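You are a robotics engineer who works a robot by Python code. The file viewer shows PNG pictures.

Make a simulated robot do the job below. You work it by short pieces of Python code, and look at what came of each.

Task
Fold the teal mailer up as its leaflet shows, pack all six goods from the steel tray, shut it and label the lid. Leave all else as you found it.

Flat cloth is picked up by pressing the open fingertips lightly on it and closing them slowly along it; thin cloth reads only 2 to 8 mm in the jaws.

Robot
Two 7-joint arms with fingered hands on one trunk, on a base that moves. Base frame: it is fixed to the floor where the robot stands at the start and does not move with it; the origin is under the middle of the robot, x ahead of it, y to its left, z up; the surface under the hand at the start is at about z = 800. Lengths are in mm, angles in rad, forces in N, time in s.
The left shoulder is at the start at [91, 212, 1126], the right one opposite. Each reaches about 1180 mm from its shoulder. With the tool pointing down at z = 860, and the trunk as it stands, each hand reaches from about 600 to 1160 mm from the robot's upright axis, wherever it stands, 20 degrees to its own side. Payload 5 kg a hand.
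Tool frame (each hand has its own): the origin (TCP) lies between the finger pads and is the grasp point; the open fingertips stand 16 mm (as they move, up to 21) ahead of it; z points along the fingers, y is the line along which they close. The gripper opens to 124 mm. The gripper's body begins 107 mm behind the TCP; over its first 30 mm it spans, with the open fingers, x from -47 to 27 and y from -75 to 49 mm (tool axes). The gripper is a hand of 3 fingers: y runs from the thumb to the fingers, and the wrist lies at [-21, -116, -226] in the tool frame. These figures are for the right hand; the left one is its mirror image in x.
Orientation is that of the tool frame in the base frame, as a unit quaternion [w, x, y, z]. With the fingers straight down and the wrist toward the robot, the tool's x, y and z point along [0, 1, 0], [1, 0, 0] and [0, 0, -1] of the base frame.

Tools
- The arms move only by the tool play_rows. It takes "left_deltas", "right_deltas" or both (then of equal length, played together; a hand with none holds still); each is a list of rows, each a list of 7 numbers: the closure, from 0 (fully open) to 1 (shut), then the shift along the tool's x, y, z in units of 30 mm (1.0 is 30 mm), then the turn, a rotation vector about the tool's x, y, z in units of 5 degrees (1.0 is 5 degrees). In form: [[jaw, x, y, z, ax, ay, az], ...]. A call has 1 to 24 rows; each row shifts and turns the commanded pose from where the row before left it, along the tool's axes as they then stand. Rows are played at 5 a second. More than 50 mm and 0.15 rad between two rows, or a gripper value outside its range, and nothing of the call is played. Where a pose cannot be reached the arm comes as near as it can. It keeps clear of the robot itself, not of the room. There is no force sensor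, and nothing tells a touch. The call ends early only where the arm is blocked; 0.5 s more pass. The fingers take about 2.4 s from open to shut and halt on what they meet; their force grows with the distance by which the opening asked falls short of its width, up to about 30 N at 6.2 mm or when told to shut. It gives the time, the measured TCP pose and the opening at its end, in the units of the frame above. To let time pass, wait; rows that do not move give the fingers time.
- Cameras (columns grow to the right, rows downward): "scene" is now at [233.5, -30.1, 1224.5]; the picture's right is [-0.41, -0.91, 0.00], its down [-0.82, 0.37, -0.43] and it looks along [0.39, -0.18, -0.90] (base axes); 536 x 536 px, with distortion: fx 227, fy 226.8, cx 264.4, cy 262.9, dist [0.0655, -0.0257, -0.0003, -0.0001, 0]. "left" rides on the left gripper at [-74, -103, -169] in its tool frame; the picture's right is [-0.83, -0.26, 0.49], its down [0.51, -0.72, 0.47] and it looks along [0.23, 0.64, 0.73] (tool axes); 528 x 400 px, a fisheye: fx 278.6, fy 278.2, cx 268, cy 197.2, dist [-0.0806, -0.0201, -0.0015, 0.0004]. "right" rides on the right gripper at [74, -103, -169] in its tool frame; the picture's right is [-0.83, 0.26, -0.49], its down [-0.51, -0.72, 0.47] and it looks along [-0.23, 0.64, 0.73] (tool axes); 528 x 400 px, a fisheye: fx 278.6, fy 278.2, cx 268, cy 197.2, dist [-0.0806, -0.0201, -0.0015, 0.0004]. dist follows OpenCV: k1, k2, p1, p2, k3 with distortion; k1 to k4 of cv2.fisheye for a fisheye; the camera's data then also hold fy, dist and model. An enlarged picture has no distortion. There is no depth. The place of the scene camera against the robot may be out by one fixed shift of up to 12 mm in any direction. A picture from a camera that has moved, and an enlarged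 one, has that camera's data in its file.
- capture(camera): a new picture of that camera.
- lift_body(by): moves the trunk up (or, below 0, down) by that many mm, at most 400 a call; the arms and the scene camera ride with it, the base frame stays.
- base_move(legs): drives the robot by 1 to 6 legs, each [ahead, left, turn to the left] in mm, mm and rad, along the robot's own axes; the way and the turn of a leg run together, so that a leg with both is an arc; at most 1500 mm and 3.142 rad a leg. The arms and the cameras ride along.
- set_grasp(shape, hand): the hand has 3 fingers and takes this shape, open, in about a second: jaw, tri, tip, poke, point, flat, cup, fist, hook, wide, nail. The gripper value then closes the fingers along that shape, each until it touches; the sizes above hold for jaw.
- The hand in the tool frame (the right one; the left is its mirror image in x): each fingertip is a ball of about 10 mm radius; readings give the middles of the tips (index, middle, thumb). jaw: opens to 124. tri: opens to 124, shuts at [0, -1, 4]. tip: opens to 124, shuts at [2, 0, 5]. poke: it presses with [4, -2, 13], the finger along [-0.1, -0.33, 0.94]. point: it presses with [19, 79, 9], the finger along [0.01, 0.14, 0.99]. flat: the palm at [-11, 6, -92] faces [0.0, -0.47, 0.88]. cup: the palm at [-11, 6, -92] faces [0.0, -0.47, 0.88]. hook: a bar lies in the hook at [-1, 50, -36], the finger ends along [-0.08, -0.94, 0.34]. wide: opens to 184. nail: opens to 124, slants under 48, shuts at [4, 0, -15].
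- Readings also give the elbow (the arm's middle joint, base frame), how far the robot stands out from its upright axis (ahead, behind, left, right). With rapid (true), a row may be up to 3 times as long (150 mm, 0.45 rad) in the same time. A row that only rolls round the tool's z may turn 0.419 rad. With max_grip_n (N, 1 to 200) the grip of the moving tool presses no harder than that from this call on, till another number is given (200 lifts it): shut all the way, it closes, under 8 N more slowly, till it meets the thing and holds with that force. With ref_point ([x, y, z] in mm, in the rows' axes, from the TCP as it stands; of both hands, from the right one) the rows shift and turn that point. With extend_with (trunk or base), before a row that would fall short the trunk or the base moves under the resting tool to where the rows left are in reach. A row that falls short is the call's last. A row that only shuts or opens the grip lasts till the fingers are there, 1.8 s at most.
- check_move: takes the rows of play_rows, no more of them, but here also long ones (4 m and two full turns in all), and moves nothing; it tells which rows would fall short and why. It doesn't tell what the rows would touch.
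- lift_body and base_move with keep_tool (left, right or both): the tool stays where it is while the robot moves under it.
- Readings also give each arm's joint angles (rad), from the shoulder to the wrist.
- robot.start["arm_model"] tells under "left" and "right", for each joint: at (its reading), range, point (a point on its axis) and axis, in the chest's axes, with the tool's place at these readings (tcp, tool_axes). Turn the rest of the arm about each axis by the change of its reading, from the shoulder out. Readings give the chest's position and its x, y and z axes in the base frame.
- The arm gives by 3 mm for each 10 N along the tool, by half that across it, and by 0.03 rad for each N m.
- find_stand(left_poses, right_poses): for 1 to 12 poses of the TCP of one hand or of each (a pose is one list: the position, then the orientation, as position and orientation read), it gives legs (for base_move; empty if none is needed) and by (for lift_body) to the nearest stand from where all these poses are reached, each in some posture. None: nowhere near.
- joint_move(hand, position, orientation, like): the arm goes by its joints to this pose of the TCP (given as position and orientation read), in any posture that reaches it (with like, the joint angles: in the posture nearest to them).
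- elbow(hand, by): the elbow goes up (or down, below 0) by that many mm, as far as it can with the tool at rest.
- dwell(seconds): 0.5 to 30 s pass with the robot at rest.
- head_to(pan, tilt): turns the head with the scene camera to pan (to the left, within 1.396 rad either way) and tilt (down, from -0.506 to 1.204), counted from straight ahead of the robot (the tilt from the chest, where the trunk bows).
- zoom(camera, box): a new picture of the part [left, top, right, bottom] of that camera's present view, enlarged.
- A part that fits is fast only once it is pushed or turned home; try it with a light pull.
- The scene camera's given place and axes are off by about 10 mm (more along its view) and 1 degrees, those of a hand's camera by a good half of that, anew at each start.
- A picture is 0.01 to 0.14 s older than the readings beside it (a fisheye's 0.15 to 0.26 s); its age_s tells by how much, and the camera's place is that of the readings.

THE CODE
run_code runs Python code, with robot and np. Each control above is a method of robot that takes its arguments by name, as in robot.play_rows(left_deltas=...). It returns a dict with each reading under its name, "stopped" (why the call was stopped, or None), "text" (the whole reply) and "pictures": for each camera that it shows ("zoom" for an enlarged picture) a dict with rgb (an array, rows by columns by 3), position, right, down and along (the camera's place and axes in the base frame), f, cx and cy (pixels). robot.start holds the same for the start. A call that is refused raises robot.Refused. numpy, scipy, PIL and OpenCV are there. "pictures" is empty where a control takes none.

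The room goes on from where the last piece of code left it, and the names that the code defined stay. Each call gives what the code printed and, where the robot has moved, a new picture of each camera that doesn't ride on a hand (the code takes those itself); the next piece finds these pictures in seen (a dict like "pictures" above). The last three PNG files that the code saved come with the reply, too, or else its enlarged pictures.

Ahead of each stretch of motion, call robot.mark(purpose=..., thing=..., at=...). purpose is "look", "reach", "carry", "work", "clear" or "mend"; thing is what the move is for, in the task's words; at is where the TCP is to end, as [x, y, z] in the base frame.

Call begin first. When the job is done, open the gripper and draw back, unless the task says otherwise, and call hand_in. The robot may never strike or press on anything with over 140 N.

Request:
begin()

```text
The code runs in /workdir/runs/start0.
clock: 0.0
left_position: [705.8, 181.2, 918.8]
left_orientation: [0.0, 0.707, 0.707, 0.0]
left_width: 123.6
left_shape: jaw
left_fingertips: [[-9.4, 71.1, 3.9], [15.8, 71.2, 4.7], [-0.6, -72.5, 1.5]]
left_joint angles: [1.316, 0.553, -0.421, 2.161, 0.574, -1.929, 0.67]
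left_elbow: [385.1, 452.0, 835.9]
right_position: [607.3, -335.3, 993.8]
right_orientation: [0.0, 0.707, 0.707, 0.0]
right_width: 123.4
right_shape: jaw
right_fingertips: [[9.4, 70.4, 4.2], [-15.4, 72.2, 5.2], [-0.7, -71.8, 2.2]]
right_joint angles: [1.325, 1.211, -0.349, 2.318, -2.009, 1.632, -2.33]
right_elbow: [236.8, -654.3, 1013.8]
trunk travel left (down, up): [-317.0, 247.0]
robot x, y, heading: [3.3, 1.4, -0.003]
stands out: [800.0, 291.0, 540.0, 749.0]
chest position: [74.8, -0.5, 1136.1]
chest axes: [[0.8272, 0.0, -0.5619], [0.0, 1.0, 0.0], [0.5619, 0.0, 0.8272]]
head pan, tilt: [-0.426, 1.127]
at 0 s; pictures: scene
```

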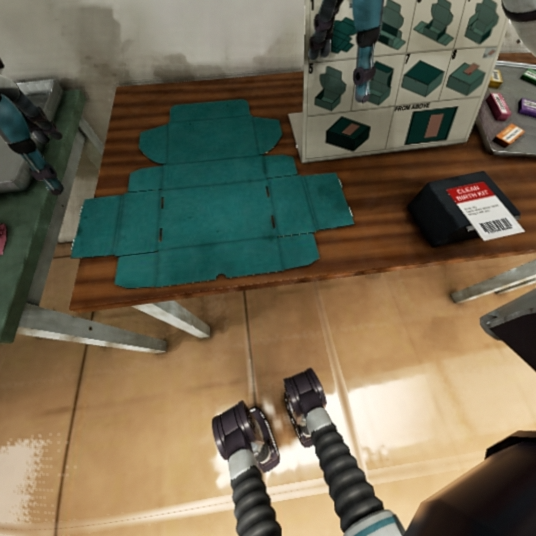

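```python
import json
from PIL import Image
def show(d, skip=('pictures',)):
    for k,v in d.items():
        if k not in skip: print(k, ':', v)
show(robot.start)
p=robot.start['pictures']['scene']
print({k:v for k,v in p.items() if k!='rgb'})
z=robot.zoom(camera='scene', box=[290,0,510,170])
print(z['text'])
Image.fromarray(z['pictures']['zoom']['rgb']).save('a.png')
for c in ['left','right']:
    r=robot.capture(camera=c)
    Image.fromarray(r['pictures'][c]['rgb']).save(c+'.png')
    print({k:v for k,v in r['pictures'][c].items() if k!='rgb'})
```

```text
stopped : None
text : clock: 0.0
left_position: [705.8, 181.2, 918.8]
left_orientation: [0.0, 0.707, 0.707, 0.0]
left_width: 123.6
left_shape: jaw
left_fingertips: [[-9.4, 71.1, 3.9], [15.8, 71.2, 4.7], [-0.6, -72.5, 1.5]]
left_joint angles: [1.316, 0.553, -0.421, 2.161, 0.574, -1.929, 0.67]
left_elbow: [385.1, 452.0, 835.9]
right_position: [607.3, -335.3, 993.8]
right_orientation: [0.0, 0.707, 0.707, 0.0]
right_width: 123.4
right_shape: jaw
right_fingertips: [[9.4, 70.4, 4.2], [-15.4, 72.2, 5.2], [-0.7, -71.8, 2.2]]
right_joint angles: [1.325, 1.211, -0.349, 2.318, -2.009, 1.632, -2.33]
right_elbow: [236.8, -654.3, 1013.8]
trunk travel left (down, up): [-317.0, 247.0]
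robot x, y, heading: [3.3, 1.4, -0.003]
stands out: [800.0, 291.0, 540.0, 749.0]
chest position: [74.8, -0.5, 1136.1]
chest axes: [[0.8272, 0.0, -0.5619], [0.0, 1.0, 0.0], [0.5619, 0.0, 0.8272]]
head pan, tilt: [-0.426, 1.127]
clock : 0.0
left_position : [705.8, 181.2, 918.8]
left_orientation : [0.0, 0.707, 0.707, 0.0]
left_width : 123.6
left_shape : jaw
left_fingertips : [[-9.4, 71.1, 3.9], [15.8, 71.2, 4.7], [-0.6, -72.5, 1.5]]
left_joint angles : [1.316, 0.553, -0.421, 2.161, 0.574, -1.929, 0.67]
left_elbow : [385.1, 452.0, 835.9]
right_position : [607.3, -335.3, 993.8]
right_orientation : [0.0, 0.707, 0.707, 0.0]
right_width : 123.4
right_shape : jaw
right_fingertips : [[9.4, 70.4, 4.2], [-15.4, 72.2, 5.2], [-0.7, -71.8, 2.2]]
right_joint angles : [1.325, 1.211, -0.349, 2.318, -2.009, 1.632, -2.33]
right_elbow : [236.8, -654.3, 1013.8]
trunk travel left (down, up) : [-317.0, 247.0]
robot x, y, heading : [3.3, 1.4, -0.003]
stands out : [800.0, 291.0, 540.0, 749.0]
chest position : [74.8, -0.5, 1136.1]
chest axes : [[0.8272, 0.0, -0.5619], [0.0, 1.0, 0.0], [0.5619, 0.0, 0.8272]]
head pan, tilt : [-0.426, 1.127]
arm_model : {'left': {'at': [1.31615, 0.55362, -0.42062, 2.16107, 0.57386, -1.92911, 0.66968], 'range': [[-1.15192, 2.96706], [-0.40143, 2.56563], [-2.56563, 2.56563], [0.03491, 2.51327], [-2.86234, 2.86234], [-2.00713, 2.00713], [-3.00197, 3.00197]], 'point': [[20.0, 127.9, 0.0], [20.0, 211.7, 0.0], [138.1, 287.2, -30.8], [429.5, 450.8, -72.7], [449.5, 377.4, 51.7], [421.1, 202.8, 294.4], [473.1, 202.9, 276.6]], 'axis': [[0.0, -1.0, 0.0], [0.2519, 0.0, 0.9677], [-0.8232, -0.5257, 0.2143], [0.3616, -0.7765, -0.5161], [0.0946, 0.5812, -0.8082], [-0.1998, -0.7843, -0.5874], [-0.9465, -0.0005, 0.3227]], 'slides': [False, False, False, False, False, False, False], 'tcp':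 [643.5, 181.6, 172.8], 'tool_axes': [[-0.0006, 1.0, -0.0002], [0.8273, 0.0007, 0.5617], [0.5617, 0.0001, -0.8273]]}, 'right': {'at': [1.32401, 1.21039, -0.34959, 2.31762, -2.00852, 1.63136, -2.32967], 'range': [[-1.15192, 2.96706], [-0.40143, 2.56563], [-2.56563, 2.56563], [0.03491, 2.51327], [-2.86234, 2.86234], [-2.00713, 2.00713], [-3.00197, 3.00197]], 'point': [[20.0, -128.0, 0.0], [20.0, -211.7, 0.0], [69.1, -346.0, -12.4], [203.0, -655.1, -11.3], [248.4, -574.4, 101.4], [297.6, -356.9, 302.5], [349.7, -356.9, 284.7]], 'axis': [[0.0, -1.0, 0.0], [-0.2442, 0.0, -0.9697], [0.3419, -0.9358, -0.0861], [-0.7689, -0.3313, 0.5468], [0.1641, 0.7243, 0.6696], [-0.2337, 0.688, -0.687], [0.9467, -0.0002, -0.3222]], 'slides': [False, False, False, False, False, False, False], 'tcp': [520.2, -335.6, 181.0], 'tool_axes': [[0.0001, 1.0, -0.0002], [0.8271, 0.0, 0.5621], [0.5621, -0.0002, -0.8271]]}}
{'position': array([ 233.5,  -30.1, 1224.5]), 'right': array([-0.4133, -0.9106,  0.    ]), 'down': array([-0.8225,  0.3734, -0.429 ]), 'along': array([ 0.3907, -0.1773, -0.9033]), 'f': 227.0, 'cx': 264.4, 'cy': 262.9, 'fy': 226.8, 'dist': array([ 0.0655, -0.0257, -0.0003, -0.0001,  0.    ]), 'model': 'radial', 'age_s': 0.113}
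2.44 times; it has an f, cx and cy of its own
{'position': array([ 601.6,  106.8, 1086.2]), 'right': array([-0.2612, -0.8305, -0.4918]), 'down': array([-0.7223,  0.5062, -0.4712]), 'along': array([ 0.6404,  0.2322, -0.7322]), 'f': 278.6, 'cx': 268.0, 'cy': 197.2, 'fy': 278.2, 'dist': array([-0.0806, -0.0201, -0.0015,  0.0004]), 'model': 'fisheye', 'age_s': 0.205}
{'position': array([ 503.1, -261. , 1162.1]), 'right': array([ 0.2619, -0.8303,  0.4921]), 'down': array([-0.7219, -0.5069, -0.4711]), 'along': array([ 0.6406, -0.2318, -0.7321]), 'f': 278.6, 'cx': 268.0, 'cy': 197.2, 'fy': 278.2, 'dist': array([-0.0806, -0.0201, -0.0015,  0.0004]), 'model': 'fisheye', 'age_s': 0.173}
at 0 s; pictures: a.png, left.png, right.png
```

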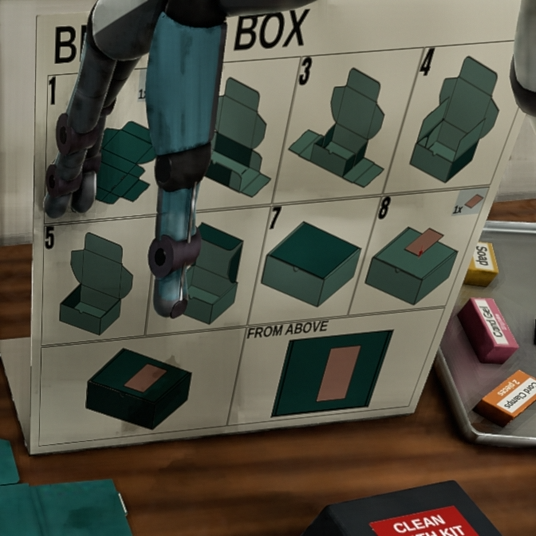

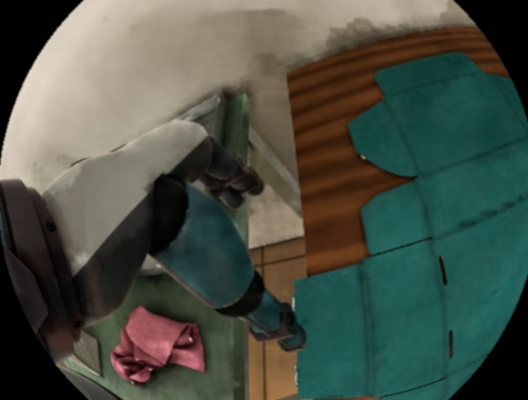

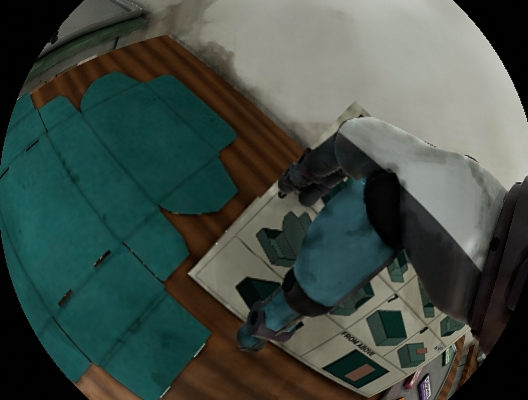

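```python
def zoom(cam, box, name):
    z=robot.zoom(camera=cam, box=box)
    p=z['pictures']['zoom']
    Image.fromarray(p['rgb']).save(name)
    return p
p=zoom('scene',[370,0,510,110],'a.png')
p=zoom('scene',[300,10,410,120],'b.png')
p=zoom('scene',[310,70,480,170],'c.png')
print(p['rgb'].shape, {k:v for k,v in p.items() if k!='rgb'})
```

```text
(536, 536, 3) {'position': array([ 233.5,  -30.1, 1224.5]), 'right': array([-0.4133, -0.9106,  0.    ]), 'down': array([-0.8225,  0.3734, -0.429 ]), 'along': array([ 0.3907, -0.1773, -0.9033]), 'f': 745.0, 'cx': -144.9, 'cy': 720.9, 'age_s': 0.113}
at 0 s; pictures: a.png, b.png, c.png
```

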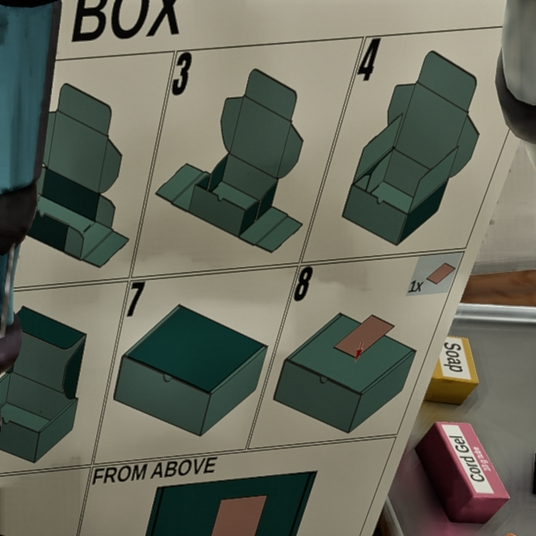

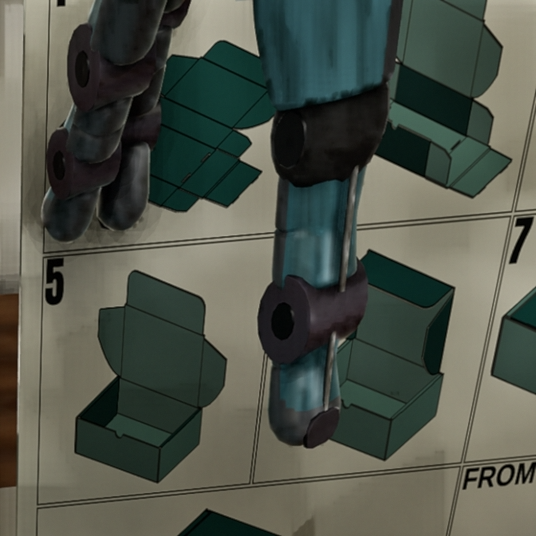

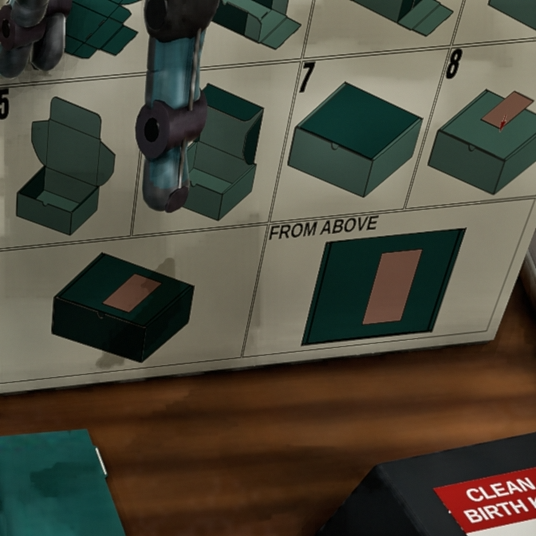

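```python
p=zoom('scene',[365,0,420,55],'a.png')
p=zoom('scene',[410,0,465,55],'b.png')
p=zoom('scene',[455,0,510,55],'c.png')
```

```text
at 0 s; pictures: a.png, b.png, c.png
```

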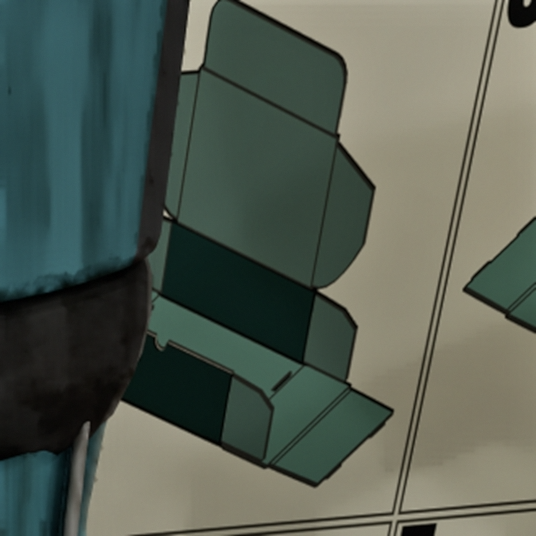

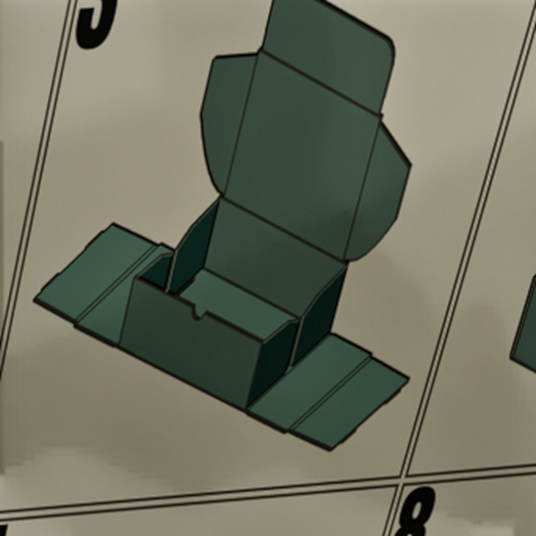

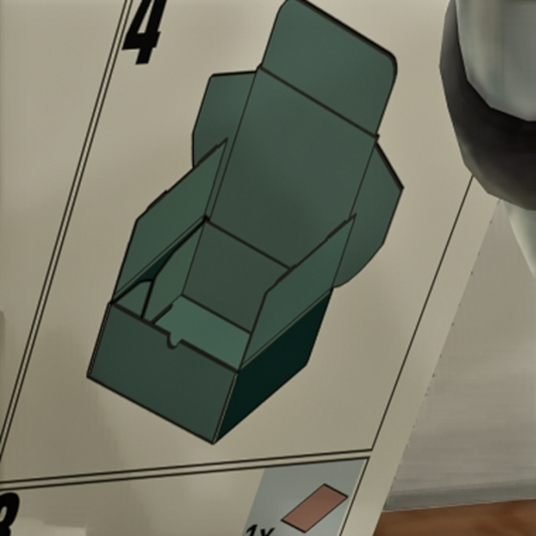

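```python
pb=zoom('scene',[60,50,370,360],'a.png')
p=zoom('scene',[396,140,536,280],'b.png')
p=zoom('scene',[436,60,536,160],'c.png')
```

```text
at 0 s; pictures: a.png, b.png, c.png
```

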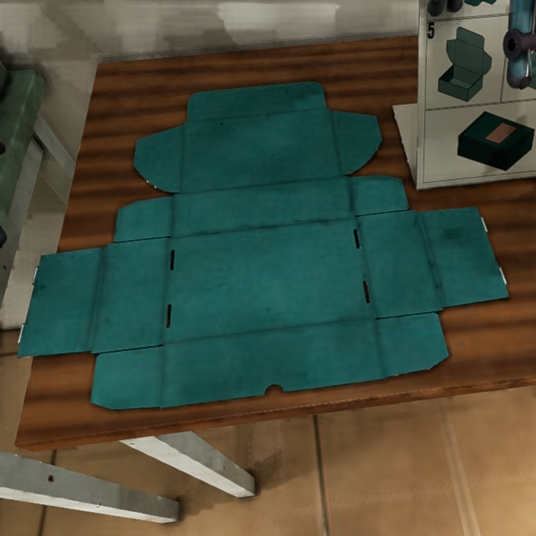

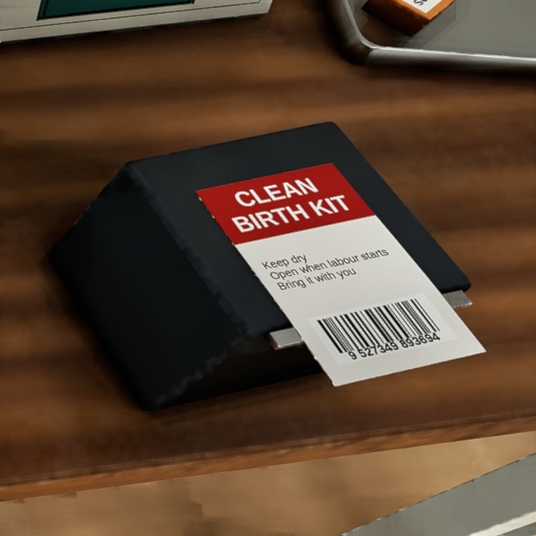

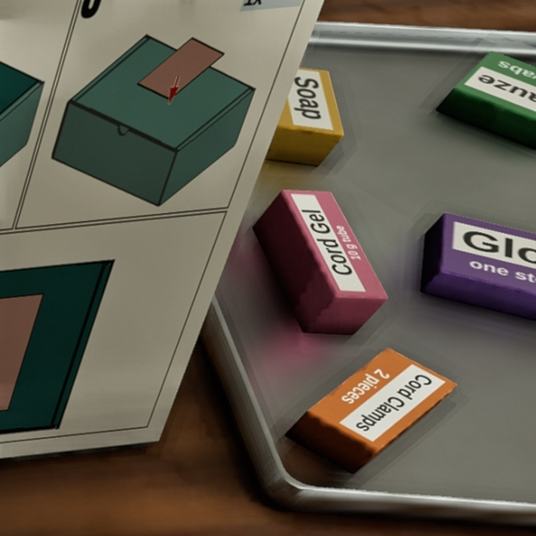

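```python
import cv2
from scipy.spatial.transform import Rotation as Rot
np.set_printoptions(precision=2, suppress=True, linewidth=160)
def camR(p): return np.stack([p['right'],p['down'],p['along']],1)
def proj(p, P):
    P=np.asarray(P,float); sh=P.shape[:-1]; P=P.reshape(-1,3)
    X=(P-p['position'])@camR(p)
    fx=p['f']; fy=p.get('fy',fx)
    m=p.get('model')
    if m=='fisheye':
        r=np.hypot(X[:,0],X[:,1]); th=np.arctan2(r,X[:,2]); k=p['dist']
        td=th*(1+k[0]*th**2+k[1]*th**4+k[2]*th**6+k[3]*th**8)
        s=td/np.maximum(r,1e-9); u=X[:,0]*s; v=X[:,1]*s
        u[th>1.4]=99
    else:
        zz=np.where(X[:,2]>1,X[:,2],1e-3)
        x=X[:,0]/zz; y=X[:,1]/zz
        if m=='radial':
            k1,k2,p1,p2,k3=p['dist']; r2=x*x+y*y; bad=r2>3.2
            s=1+k1*r2+k2*r2*r2+k3*r2**3
            u=x*s+2*p1*x*y+p2*(r2+2*x*x); v=y*s+p1*(r2+2*y*y)+2*p2*x*y
            u[bad]=99
        else: u,v=x,y
    return np.stack([fx*u+p['cx'],fy*v+p['cy']],-1).reshape(sh+(2,))
def ray(p,uv):
    fx=p['f']; fy=p.get('fy',fx); m=p.get('model')
    K=np.array([[fx,0,p['cx']],[0,fy,p['cy']],[0,0,1.]])
    a=np.array(uv,float).reshape(1,1,2)
    if m=='fisheye':
        xd=(a[0,0,0]-p['cx'])/fx; yd=(a[0,0,1]-p['cy'])/fy; td=np.hypot(xd,yd); k=p['dist']; th=td
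        for i in range(30): th=td/(1+k[0]*th**2+k[1]*th**4+k[2]*th**6+k[3]*th**8)
        d=np.array([np.sin(th)*xd/max(td,1e-9),np.sin(th)*yd/max(td,1e-9),np.cos(th)])
    elif m=='radial':
        q=cv2.undistortPointsIter(a,K,np.array(p['dist'],float),None,None,(cv2.TERM_CRITERIA_COUNT,50,0))[0,0]; d=np.array([q[0],q[1],1])
    else: d=np.array([(uv[0]-p['cx'])/fx,(uv[1]-p['cy'])/fy,1])
    d=camR(p)@d
    return d/np.linalg.norm(d)
def onz(p,uv,z):
    d=ray(p,uv); o=np.array(p['position'],float); return o+d*(z-o[2])/d[2]
def tri(obs):
    A=np.zeros((3,3)); b=np.zeros(3)
    for p,uv in obs:
        d=ray(p,uv); M=np.eye(3)-np.outer(d,d); A+=M; b+=M@p['position']
    X=np.linalg.solve(A,b)
    res=[np.linalg.norm(np.cross(X-p['position'],ray(p,uv))) for p,uv in obs]
    return X,np.array(res)
def topmap(p,x0,x1,y0,y1,z,s=1.0,grid=50):
    xs=np.arange(x1,x0,-1/s); ys=np.arange(y1,y0,-1/s)
    Y,X=np.meshgrid(ys,xs); P=np.stack([X,Y,np.full_like(X,z)],-1)
    uv=proj(p,P).astype(np.float32)
    im=cv2.remap(p['rgb'],uv[...,0],uv[...,1],cv2.INTER_CUBIC)
    im=np.ascontiguousarray(im)
    if grid:
        for x in np.arange(np.ceil(x0/grid)*grid,x1,grid):
            r=int(round((x1-x)*s)); cv2.line(im,(0,r),(12,r),(255,255,0),1); cv2.putText(im,str(int(x)),(14,r+4),0,0.35,(255,255,0),1)
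            for y in np.arange(np.ceil(y0/grid)*grid,y1,grid):
                cv2.circle(im,(int(round((y1-y)*s)),r),1,(255,255,0),-1)
        for y in np.arange(np.ceil(y0/grid)*grid,y1,grid):
            c=int(round((y1-y)*s)); cv2.putText(im,str(int(y)),(c-12,12),0,0.35,(255,255,0),1)
    return im
def save(im,name): Image.fromarray(im).save(name)
S0=robot.capture(camera='scene')['pictures']['scene']
L0=robot.capture(camera='left')['pictures']['left']
R0=robot.capture(camera='right')['pictures']['right']
save(topmap(S0,150,1100,-1000,350,800,0.8,100),'a.png')
save(topmap(L0,400,1100,-400,350,800,1,100),'b.png')
save(topmap(R0,400,1100,-400,350,800,1,100),'c.png')
```

```text
at 0 s; pictures: a.png, b.png, c.png
```

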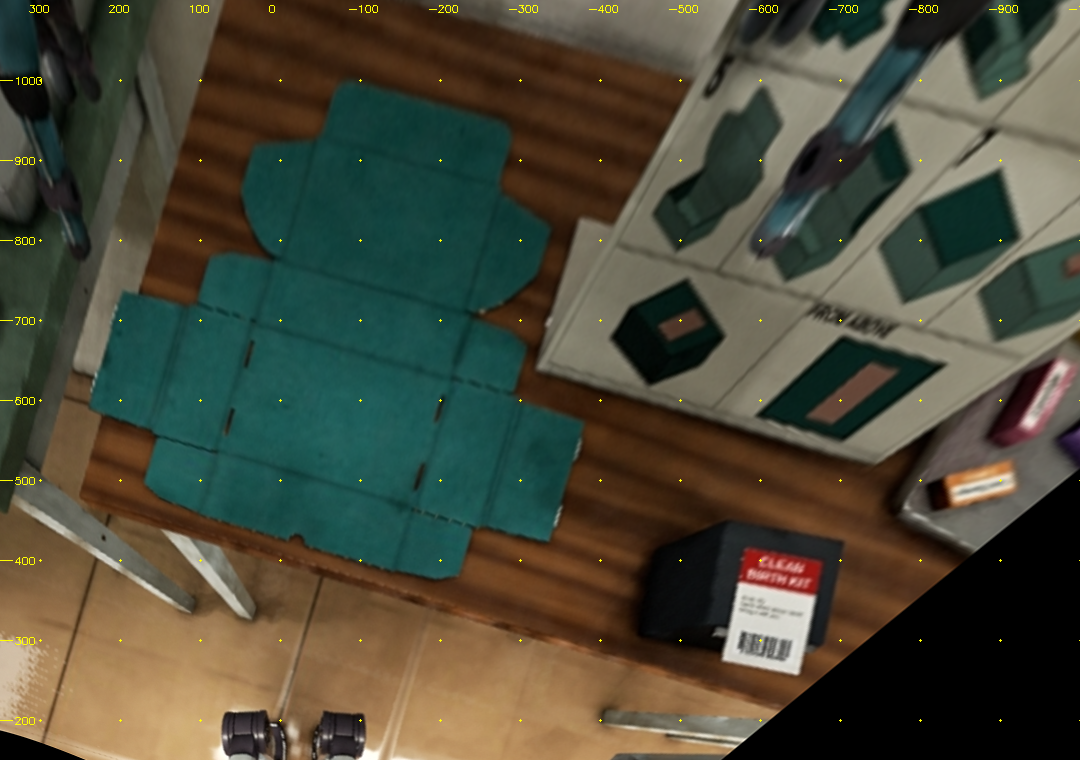

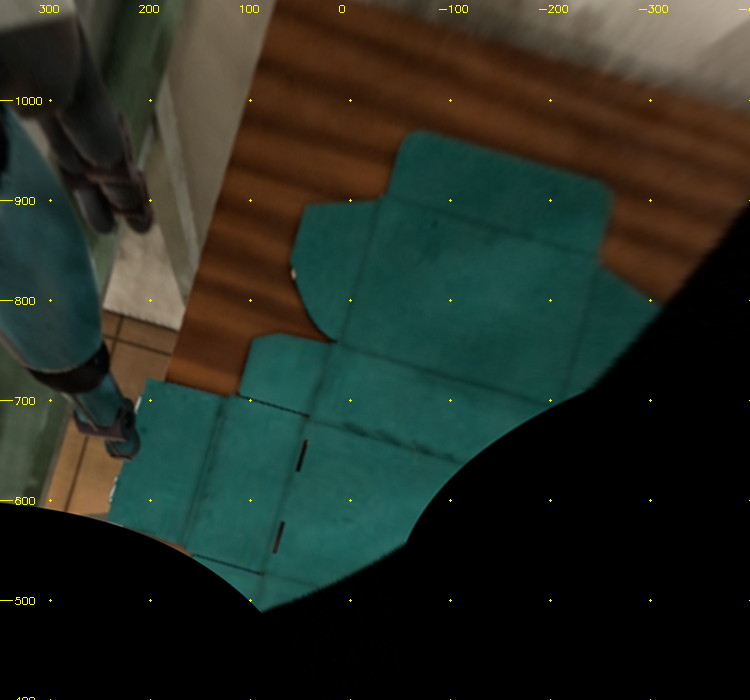

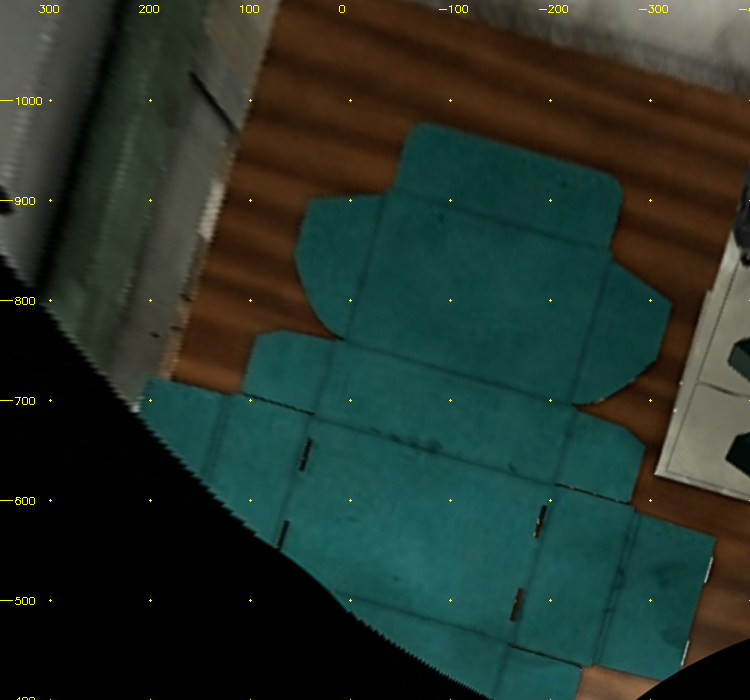

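```python
def frame(o,deg):
    a=np.radians(deg); 
    return dict(o=np.array(o,float),ex=np.array([np.cos(a),np.sin(a),0]),ey=np.array([-np.sin(a),np.cos(a),0]),deg=deg)
def W(F,p):
    p=np.asarray(p,float); return F['o']+p[...,0:1]*F['ex']+p[...,1:2]*F['ey']+p[...,2:3]*np.array([0,0,1.])
def Loc(F,P):
    d=np.asarray(P,float)-F['o']; return np.stack([d@F['ex'],d@F['ey'],d[...,2]],-1)
def tiles(cam,box,n):
    l,t,r,b=box; out=[]
    nx=max(1,int(np.ceil((r-l)/n))); ny=max(1,int(np.ceil((b-t)/n)))
    Wd,Hd=(536,536) if cam=='scene' else (528,400)
    for i in range(nx):
        for j in range(ny):
            bx=[max(0,l+(r-l)*i/nx-6),max(0,t+(b-t)*j/ny-6),min(Wd,l+(r-l)*(i+1)/nx+6),min(Hd,t+(b-t)*(j+1)/ny+6)]
            try: out.append(robot.zoom(camera=cam,box=[int(v) for v in bx])['pictures']['zoom'])
            except robot.Refused as e: print('ref',bx,e)
    return out
def mosaic(ps,F,x0,x1,y0,y1,z,s=1.5,grid=50,gain=1.0):
    xs=np.arange(x1,x0,-1/s); ys=np.arange(y1,y0,-1/s)
    Y,X=np.meshgrid(ys,xs); P=W(F,np.stack([X,Y,np.full_like(X,z)],-1))
    out=np.zeros(X.shape+(3,),np.uint8); best=np.full(X.shape,-1e9)
    for p in ps:
        uv=proj(p,P).astype(np.float32); h,w=p['rgb'].shape[:2]
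        m=np.minimum(np.minimum(uv[...,0],w-1-uv[...,0]),np.minimum(uv[...,1],h-1-uv[...,1]))
        im=cv2.remap(p['rgb'],uv[...,0],uv[...,1],cv2.INTER_CUBIC)
        k=(m>0)&(m>best)&(im.sum(-1)>0); out[k]=im[k]; best[k]=m[k]
    out=np.clip(out.astype(float)*gain,0,255).astype(np.uint8)
    if grid:
        for x in np.arange(np.ceil(x0/grid)*grid,x1,grid):
            r=int(round((x1-x)*s)); cv2.putText(out,str(int(x)),(2,r+4),0,0.35,(255,255,0),1)
            for y in np.arange(np.ceil(y0/grid)*grid,y1,grid):
                cv2.circle(out,(int(round((y1-y)*s)),r),1,(255,255,0),-1)
        for y in np.arange(np.ceil(y0/grid)*grid,y1,grid):
            c=int(round((y1-y)*s)); cv2.putText(out,str(int(y)),(c-12,12),0,0.35,(255,255,0),1)
    return out
F0=frame([570,-60,800],-15.5)
TS=tiles('scene',[60,80,370,300],90)
TL=tiles('left',[280,40,528,400],110)
TR=tiles('right',[0,60,260,400],110)
print(len(TS),len(TL),len(TR))
for T,n in [(TS,'a'),(TL,'b'),(TR,'c')]:
    save(mosaic(T,F0,-220,440,-330,330,0,1.6,50,1.6),n+'.png')
```

```text
12 12 12
at 0 s; pictures: a.png, b.png, c.png
```

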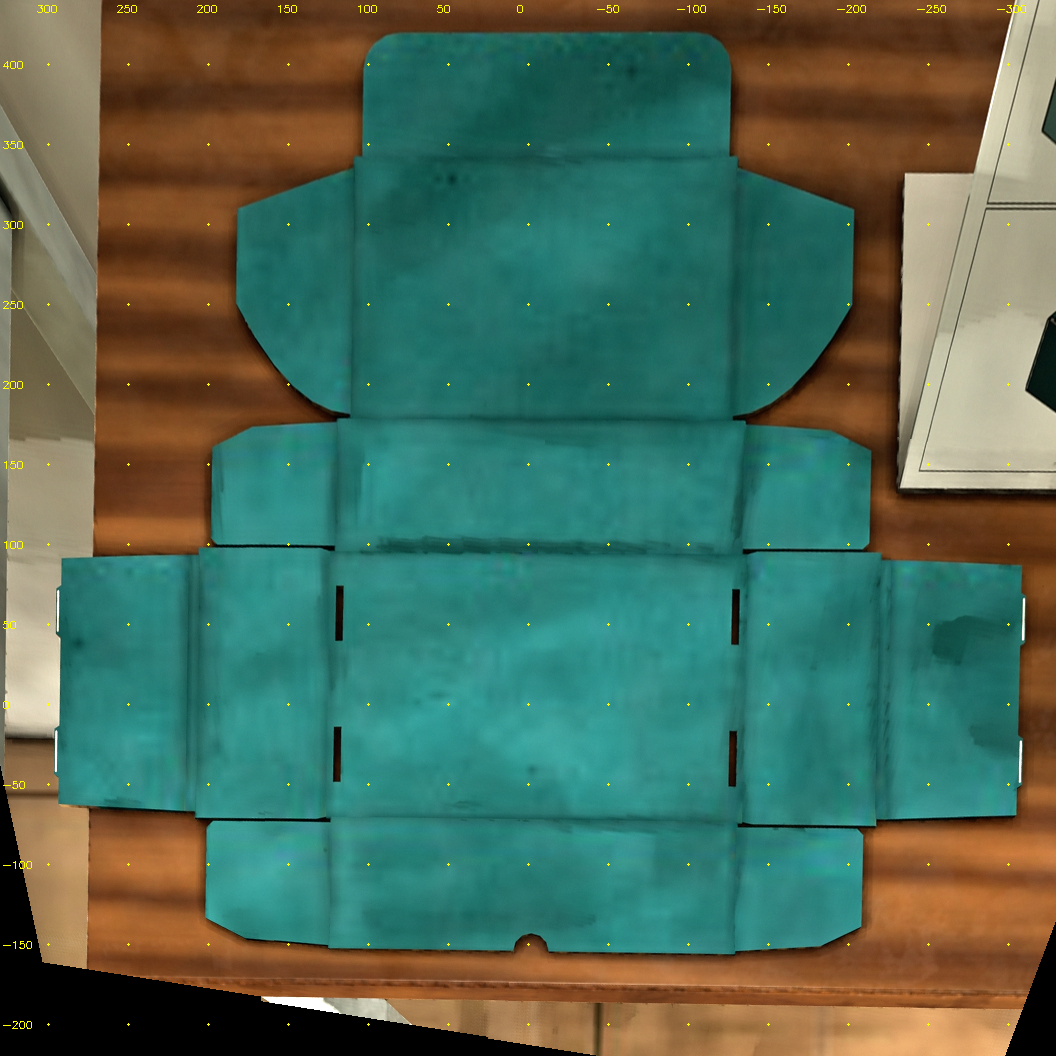

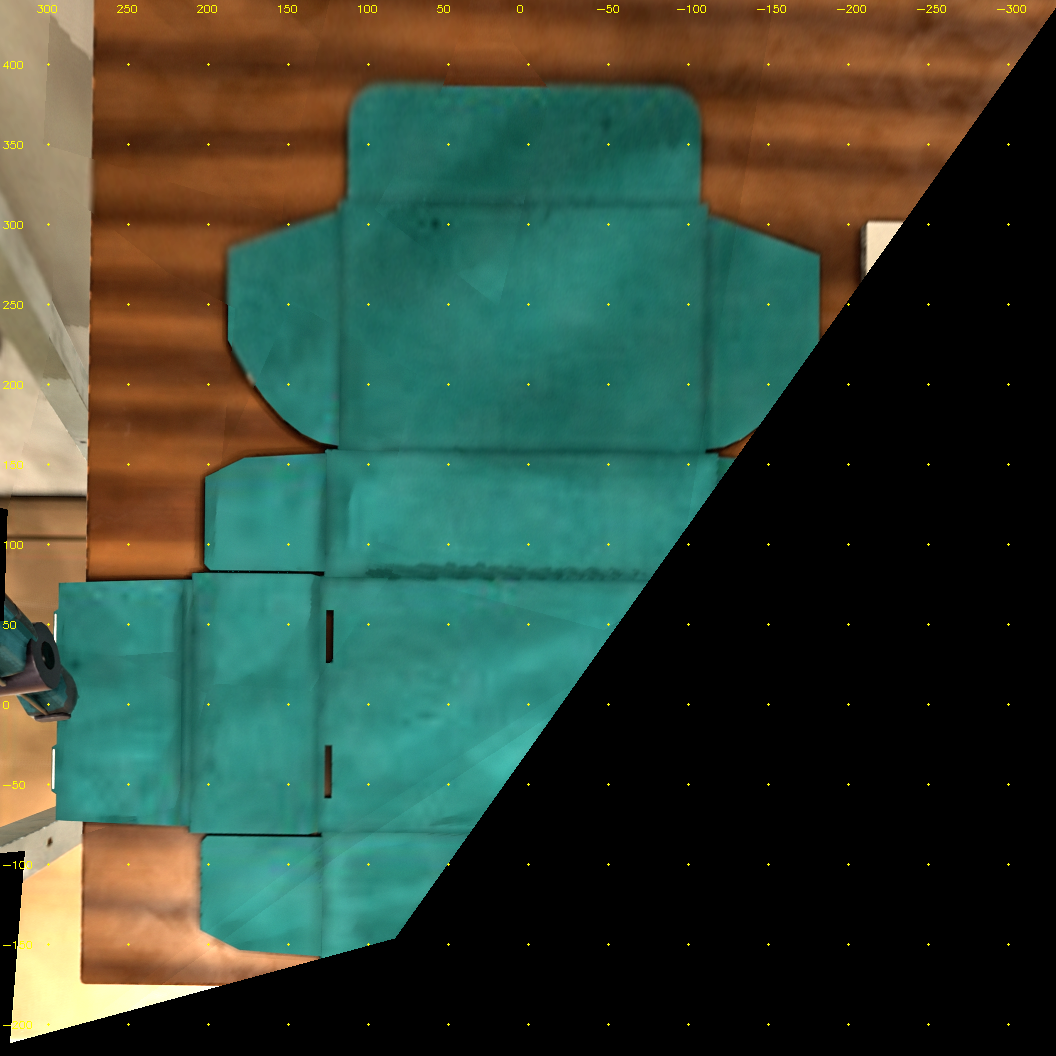

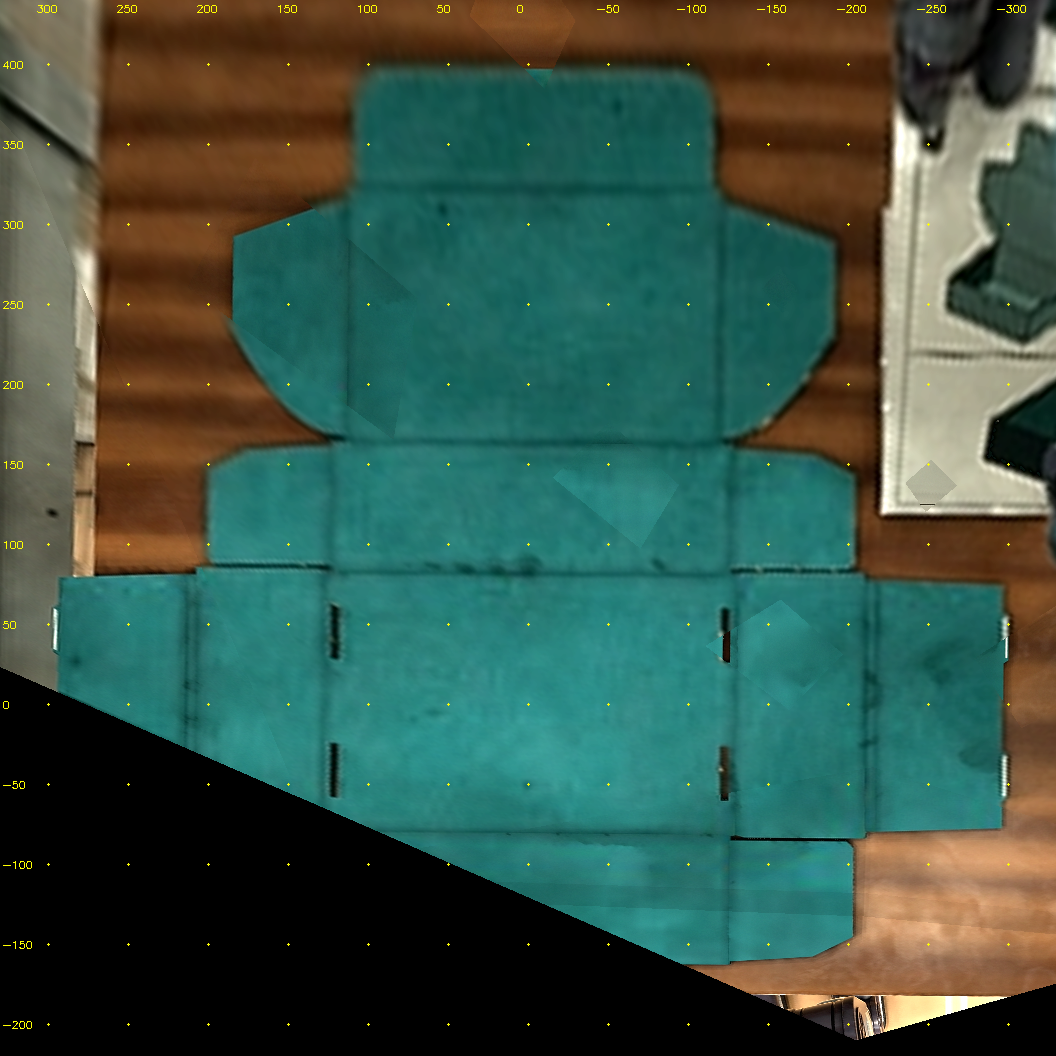

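```python
from scipy.optimize import least_squares
pts={
'slLb1':dict(S=(339,586),L=(330,610),R=(335,605)),
'slLb2':dict(S=(339,640),L=(329,662),R=(335,659)),
'slLf1':dict(S=(337,727),L=(328,746),R=(334,743)),
'slLf2':dict(S=(337,781),L=(328,798),R=(334,797)),
'slRb1':dict(S=(736,590),R=(725,608)),
'slRb2':dict(S=(735,644),R=(725,662)),
'slRf1':dict(S=(733,731),R=(724,746)),
'slRf2':dict(S=(732,786),R=(724,800)),
'inLb':dict(S=(62,559),L=(59,583),R=(59,577)),
'inLf':dict(S=(59,803),L=(56,820)),
'inRb':dict(S=(1022,566),R=(1004,586)),
'inRf':dict(S=(1016,815),R=(1002,828)),
'dustL':dict(S=(238,209),L=(229,247),R=(234,237)),
'dustR':dict(S=(854,209),L=(820,255),R=(836,243)),
'lidL':dict(S=(355,157),L=(341,202)),
'lidR':dict(S=(737,157),L=(708,203)),
'earBL1':dict(S=(213,447),L=(205,477),R=(208,470)),
'earBL2':dict(S=(252,427),L=(245,458),R=(247,450)),
'earBR1':dict(S=(871,451),R=(856,475)),
'earFL1':dict(S=(206,918),L=(201,929)),
'earFL2':dict(S=(246,938),L=(240,949)),
'earFR1':dict(S=(862,926),R=(854,935)),
'earFR2':dict(S=(820,947),R=(813,956)),
'fwR':dict(S=(735,954),R=(730,965)),
'fwL':dict(S=(329,947),L=(322,958)),
'spot':dict(S=(452,179),L=(435,224),R=(443,210)),
'spot2':dict(S=(631,71),L=(606,123),R=(617,105)),
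'leaf1':dict(S=(905,174),L=(865,223),R=(884,208)),
'leaf2':dict(S=(900,490),R=(881,515)),
'bwL':dict(S=(337,419),L=(326,450)),
'swLb':dict(S=(199,548),L=(192,573),R=(196,568)),
'swRb':dict(S=(881,552),R=(865,573)),
'swRf':dict(S=(876,826),R=(866,838)),
}
cams=dict(S=S0,L=L0,R=R0)
def mp(c): return W(F0,[440-c[1]/1.6,330-c[0]/1.6,0])
names=list(pts)
def resid(v):
    r=[]; C={}
    for i,k in enumerate('SLR'):
        C[k]=(cams[k]['position']+v[6*i:6*i+3],Rot.from_rotvec(v[6*i+3:6*i+6]))
        sp,sr=(7,0.012) if k=='S' else (3.5,0.006)
        r+=list(v[6*i:6*i+3]/sp)+list(v[6*i+3:6*i+6]/sr)
    for j,n in enumerate(names):
        X=v[18+3*j:21+3*j]
        for k,c in pts[n].items():
            d=mp(c)-cams[k]['position']; d=C[k][1].apply(d/np.linalg.norm(d))
            r+=list(np.cross(X-C[k][0],d)/0.6)
    z=[v[20+3*j] for j in range(8)]
    r+=list((np.array(z)-np.mean(z))/0.3)
    return np.array(r)
v0=np.concatenate([np.zeros(18)]+[mp(pts[n]['S']) for n in names])
sol=least_squares(resid,v0); v=sol.x
print(sol.cost)
for i,k in enumerate('SLR'): print(k,v[6*i:6*i+3],np.degrees(v[6*i+3:6*i+6]))
for j,n in enumerate(names): print(n,Loc(F0,v[18+3*j:21+3*j]))
```

```text
9.965200850209355
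S [-2.92 -1.44 -5.9 ] [0.72 0.34 0.55]
L [ 1.14 -0.27  3.32] [-0.14  0.01 -0.03]
R [-0.41  0.63 -1.85] [-0.01  0.02 -0.08]
slLb1 [ 61.81 122.18  -3.32]
slLb2 [ 28.38 122.38  -3.34]
slLf1 [-24.93 123.18  -3.36]
slLf2 [-58.42 123.1   -3.33]
slRb1 [  59.55 -122.68   -3.35]
slRb2 [  25.99 -122.51   -3.3 ]
slRf1 [ -26.89 -121.85   -3.33]
slRf2 [ -60.69 -121.7    -3.32]
inLb [ 79.48 295.89  -4.12]
inLf [-72.34 297.04  -3.33]
inRb [  73.26 -297.35   -2.86]
inRf [ -78.35 -295.79   -2.55]
dustL [294.17 186.69  -4.32]
dustR [ 288.95 -192.23   -2.93]
lidL [324.43 114.46  -4.26]
lidR [ 322.8  -120.72   -3.62]
earBL1 [146.86 201.59  -3.3 ]
earBL2 [158.73 176.49  -2.73]
earBR1 [ 143.06 -204.58   -2.97]
earFL1 [-142.72  204.87   -4.36]
earFL2 [-155.26  179.67   -3.95]
earFR1 [-145.86 -203.04   -4.18]
earFR2 [-158.98 -177.27   -4.02]
fwR [-164.06 -125.     -3.13]
fwL [-160.82  127.28   -3.28]
spot [309.83  54.25  -3.67]
spot2 [374.71 -55.34  -3.42]
leaf1 [ 311.07 -222.79   -3.78]
leaf2 [ 116.51 -220.79    0.12]
bwL [164.41 124.41  -3.7 ]
swLb [ 85.61 210.19  -3.98]
swRb [  81.09 -210.63   -1.92]
swRf [ -84.73 -210.67   -3.6 ]
at 0 s; pictures: none, as the robot has not moved
```

```python
AM=robot.start['arm_model']
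def fk_chest(hand,q):
    m=AM[hand]; R=np.eye(3); t=np.zeros(3); P=[]; A=[]
    for i in range(7):
        a=np.array(m['axis'][i]); a=a/np.linalg.norm(a); p=np.array(m['point'][i])
        P.append(R@p+t); A.append(R@a)
        Ri=Rot.from_rotvec(a*(q[i]-m['at'][i])).as_matrix()
        t=R@(p-Ri@p)+t; R=R@Ri
    return R@np.array(m['tcp'])+t, R@np.array(m['tool_axes']).T, np.array(P), np.array(A)
def chest_of(r): return np.array(r['chest position']), np.array(r['chest axes']).T
def fk(hand,q,ch):
    p,R,P,A=fk_chest(hand,q); c,C=ch
    return c+C@p, C@R, P@C.T+c, A@C.T
ch0=chest_of(robot.start)
for h in ['left','right']:
    p,R,P,A=fk(h,robot.start[h+'_joint angles'],ch0)
    print(p,'\n',R,'\n',P,'\n in tool',(P-p)@R, '\n', A@R)
F=frame(W(F0,[0.56,0.2,-3]),-16.03)
print(F)
# green table edge
zoom('scene',[0,60,130,190],'a.png')
zoom('left',[170,120,340,370],'b.png')
zoom('scene',[330,40,400,110],'c.png');
```

```text
[704.13 180.61 917.24] 
 [[-0.  1. -0.]
 [ 1.  0. -0.]
 [-0. -0. -1.]] 
 [[  91.34  127.4  1124.86]
 [  91.34  211.2  1124.86]
 [ 171.75  286.62 1032.98]
 [ 389.29  450.03  834.46]
 [ 475.72  376.6   926.11]
 [ 588.59  201.99 1142.83]
 [ 621.58  202.05 1098.87]] 
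 in tool [[ -53.22 -612.9  -207.21]
 [  30.58 -612.88 -207.25]
 [ 106.03 -532.41 -115.45]
 [ 269.49 -314.72   82.85]
 [ 196.02 -228.36   -8.82]
 [  21.31 -115.67 -225.52]
 [  21.38  -82.65 -181.58]] 
 [[-1.   -0.    0.  ]
 [-0.    0.75 -0.66]
 [-0.53 -0.56 -0.64]
 [-0.78  0.01  0.63]
 [ 0.58 -0.38  0.72]
 [-0.78 -0.5   0.37]
 [ 0.   -0.6  -0.8 ]]
[ 606.82 -336.52  994.34] 
 [[ 0.  1.  0.]
 [ 1. -0. -0.]
 [-0.  0. -1.]] 
 [[  91.34 -128.5  1124.86]
 [  91.34 -212.2  1124.86]
 [ 124.97 -346.53 1087.11]
 [ 236.3  -655.72 1013.05]
 [ 337.08 -575.01 1080.9 ]
 [ 490.6  -357.48 1219.76]
 [ 523.76 -357.55 1175.82]] 
 in tool [[ 207.6  -515.35 -131.76]
 [ 123.9  -515.31 -131.64]
 [ -10.36 -481.69  -93.63]
 [-319.39 -370.35  -18.92]
 [-238.73 -269.48  -86.7 ]
 [ -21.35 -115.82 -225.61]
 [ -21.34  -82.73 -181.6 ]] 
 [[-1.    0.    0.  ]
 [ 0.   -0.75  0.66]
 [-0.94  0.23  0.26]
 [-0.33 -0.33 -0.88]
 [ 0.72  0.51 -0.46]
 [ 0.69 -0.58  0.44]
 [-0.    0.6   0.8 ]]
{'o': array([570.59, -59.96, 797.  ]), 'ex': array([ 0.96, -0.28,  0.  ]), 'ey': array([0.28, 0.96, 0.  ]), 'deg': -16.03}
at 0 s; pictures: a.png, b.png, c.png
```

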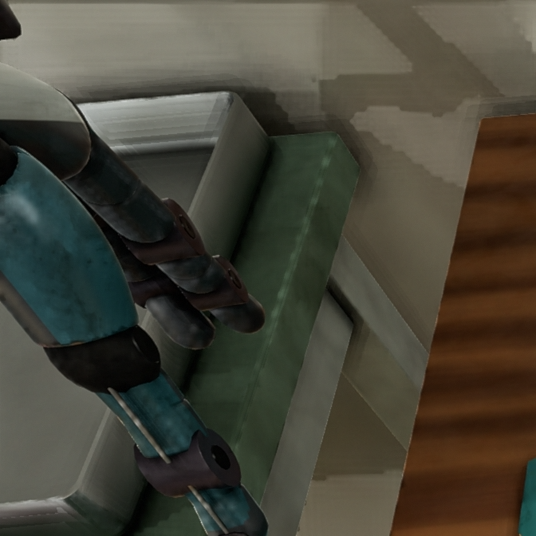

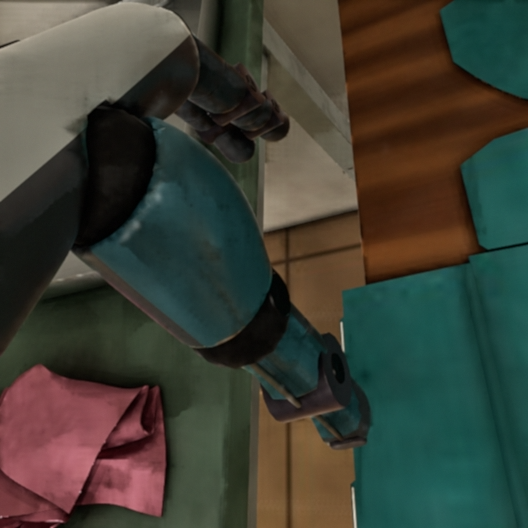

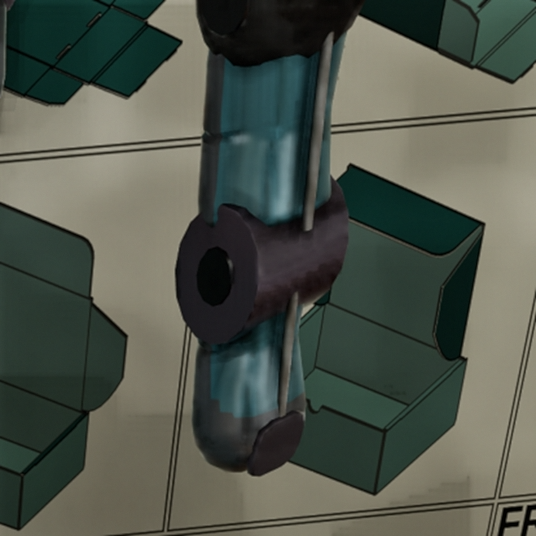

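```python
dS=v[0:3]; rS=Rot.from_rotvec(v[3:6])
# scene correction in camera axes
corrS_t=camR(S0).T@dS; corrS_R=camR(S0).T@rS.as_matrix()@camR(S0)
def fixS(p):
    q=dict(p); R=camR(p); R2=R@corrS_R
    q['position']=p['position']+R@corrS_t; q['right'],q['down'],q['along']=R2[:,0],R2[:,1],R2[:,2]; return q
pa=fixS(zoom('scene',[0,60,130,190],'a.png'))
pb=zoom('left',[190,70,280,160],'b.png')
pc=zoom('right',[300,80,400,180],'c.png')
for z in [800,830,860,880]:
    print(z,Loc(F,onz(pa,(335,133),z)),Loc(F,onz(pa,(232,450),z)),Loc(F,onz(L0,(246,94),z)),Loc(F,onz(L0,(247,390),z)))
```

```text
800 [497.41 378.03   3.  ] [176.32 379.37   3.  ] [484.46 372.9    3.  ] [-66.29 360.76   3.  ]
830 [437.78 346.17  33.  ] [139.7  347.41  33.  ] [431.97 351.51  33.  ] [-61.04 340.64  33.  ]
860 [378.15 314.31  63.  ] [103.08 315.45  63.  ] [379.49 330.12  63.  ] [-55.8  320.52  63.  ]
880 [338.39 293.06  83.  ] [ 78.67 294.15  83.  ] [344.5  315.86  83.  ] [-52.3  307.11  83.  ]
at 0 s; pictures: a.png, b.png, c.png
```

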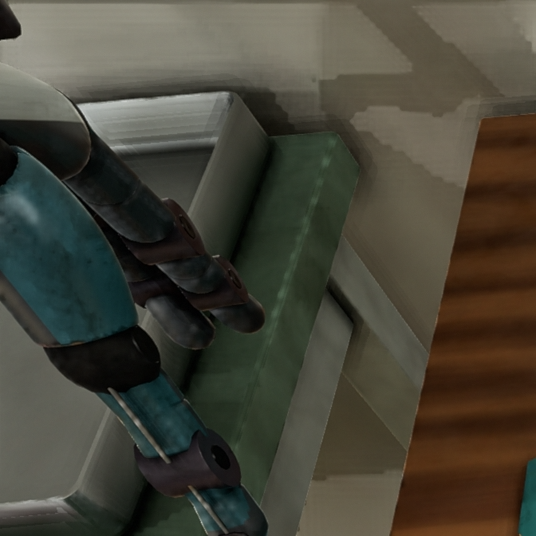

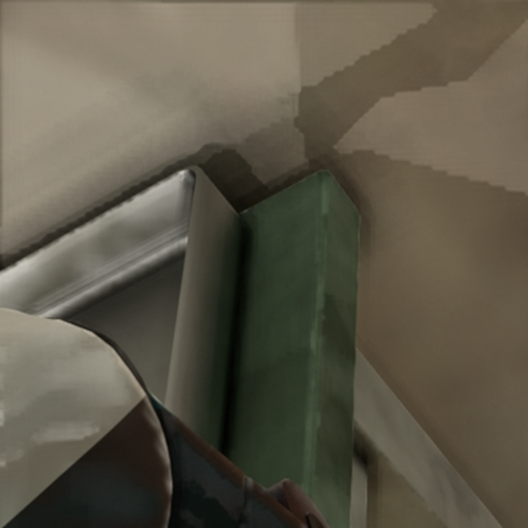

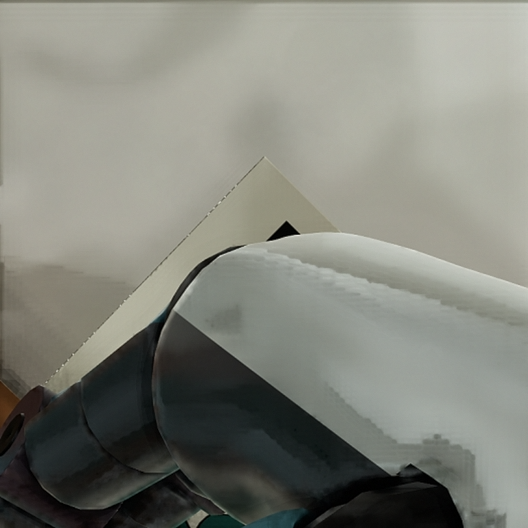

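```python
X,r=tri([(pa,(335,132)),(pb,(324,170))]); print('green corner',Loc(F,X),r)
X,r=tri([(pa,(229,93)),(pb,(192,168))]); print('tub corner',Loc(F,X),r)
d=ray(pc,(265,156)); o=pc['position']
lo=Loc(F,o); ld=Loc(F,o+d)-lo
t=(-222-lo[1])/ld[1]; print('leaflet top left',lo+t*ld, lo, ld)
S0f=fixS(S0)
for uv in [(303,160),(305,80),(306,5)]:
    d=ray(S0f,uv); o=S0f['position']; lo=Loc(F,o); ld=Loc(F,o+d)-lo; t=(-222-lo[1])/ld[1]; print(uv,lo+t*ld)
print('leaflet right foot',Loc(F,onz(S0f,(467,142),797)))
print('table front',[Loc(F,onz(S0f,uv,795)) for uv in [(70,310),(535,247),(117,86),(303,70)]])
print('robot in F',Loc(F,[3,1,0]))
for uv in [(407,208),(432,247),(430,181),(485,170),(521,214),(484,239),(524,231),(446,189)]:
    print(uv,Loc(F,onz(S0f,uv,797)),Loc(F,onz(S0f,uv,860)))
```

```text
green corner [504.55 382.85  -2.12] [2.14 2.14]
tub corner [462.82 410.44  48.04] [1.69 1.69]
leaflet top left [ 292.45 -222.    256.93] [  -9.35 -211.86  365.1 ] [ 0.94 -0.03 -0.34]
(303, 160) [ 119.75 -222.      9.79]
(305, 80) [ 196.56 -222.    139.63]
(306, 5) [ 254.06 -222.    227.9 ]
leaflet right foot [ 123.   -647.23    0.  ]
table front [array([-184.52,  276.29,   -2.  ]), array([-181.8, -633.8,   -2. ]), array([513.17, 275.11,  -2.  ]), array([ 516.54, -304.6 ,   -2.  ])]
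robot in F [-562.36  -98.15 -797.  ]
(407, 208) [ -52.04 -422.51    0.  ] [ -94.27 -369.32   63.  ]
(432, 247) [-153.67 -433.13    0.  ] [-180.71 -378.35   63.  ]
(430, 181) [  14.37 -503.36    0.  ] [ -37.78 -438.09   63.  ]
(485, 170) [  26.44 -641.91    0.  ] [ -27.52 -555.93   63.  ]
(521, 214) [-103.87 -650.55    0.  ] [-138.35 -563.29   63.  ]
(484, 239) [-150.82 -542.3     0.  ] [-178.29 -471.21   63.  ]
(524, 231) [-144.5  -631.68    0.  ] [-172.91 -547.24   63.  ]
(446, 189) [ -14.25 -528.      0.  ] [ -62.13 -459.05   63.  ]
at 0 s; pictures: none, as the robot has not moved
```

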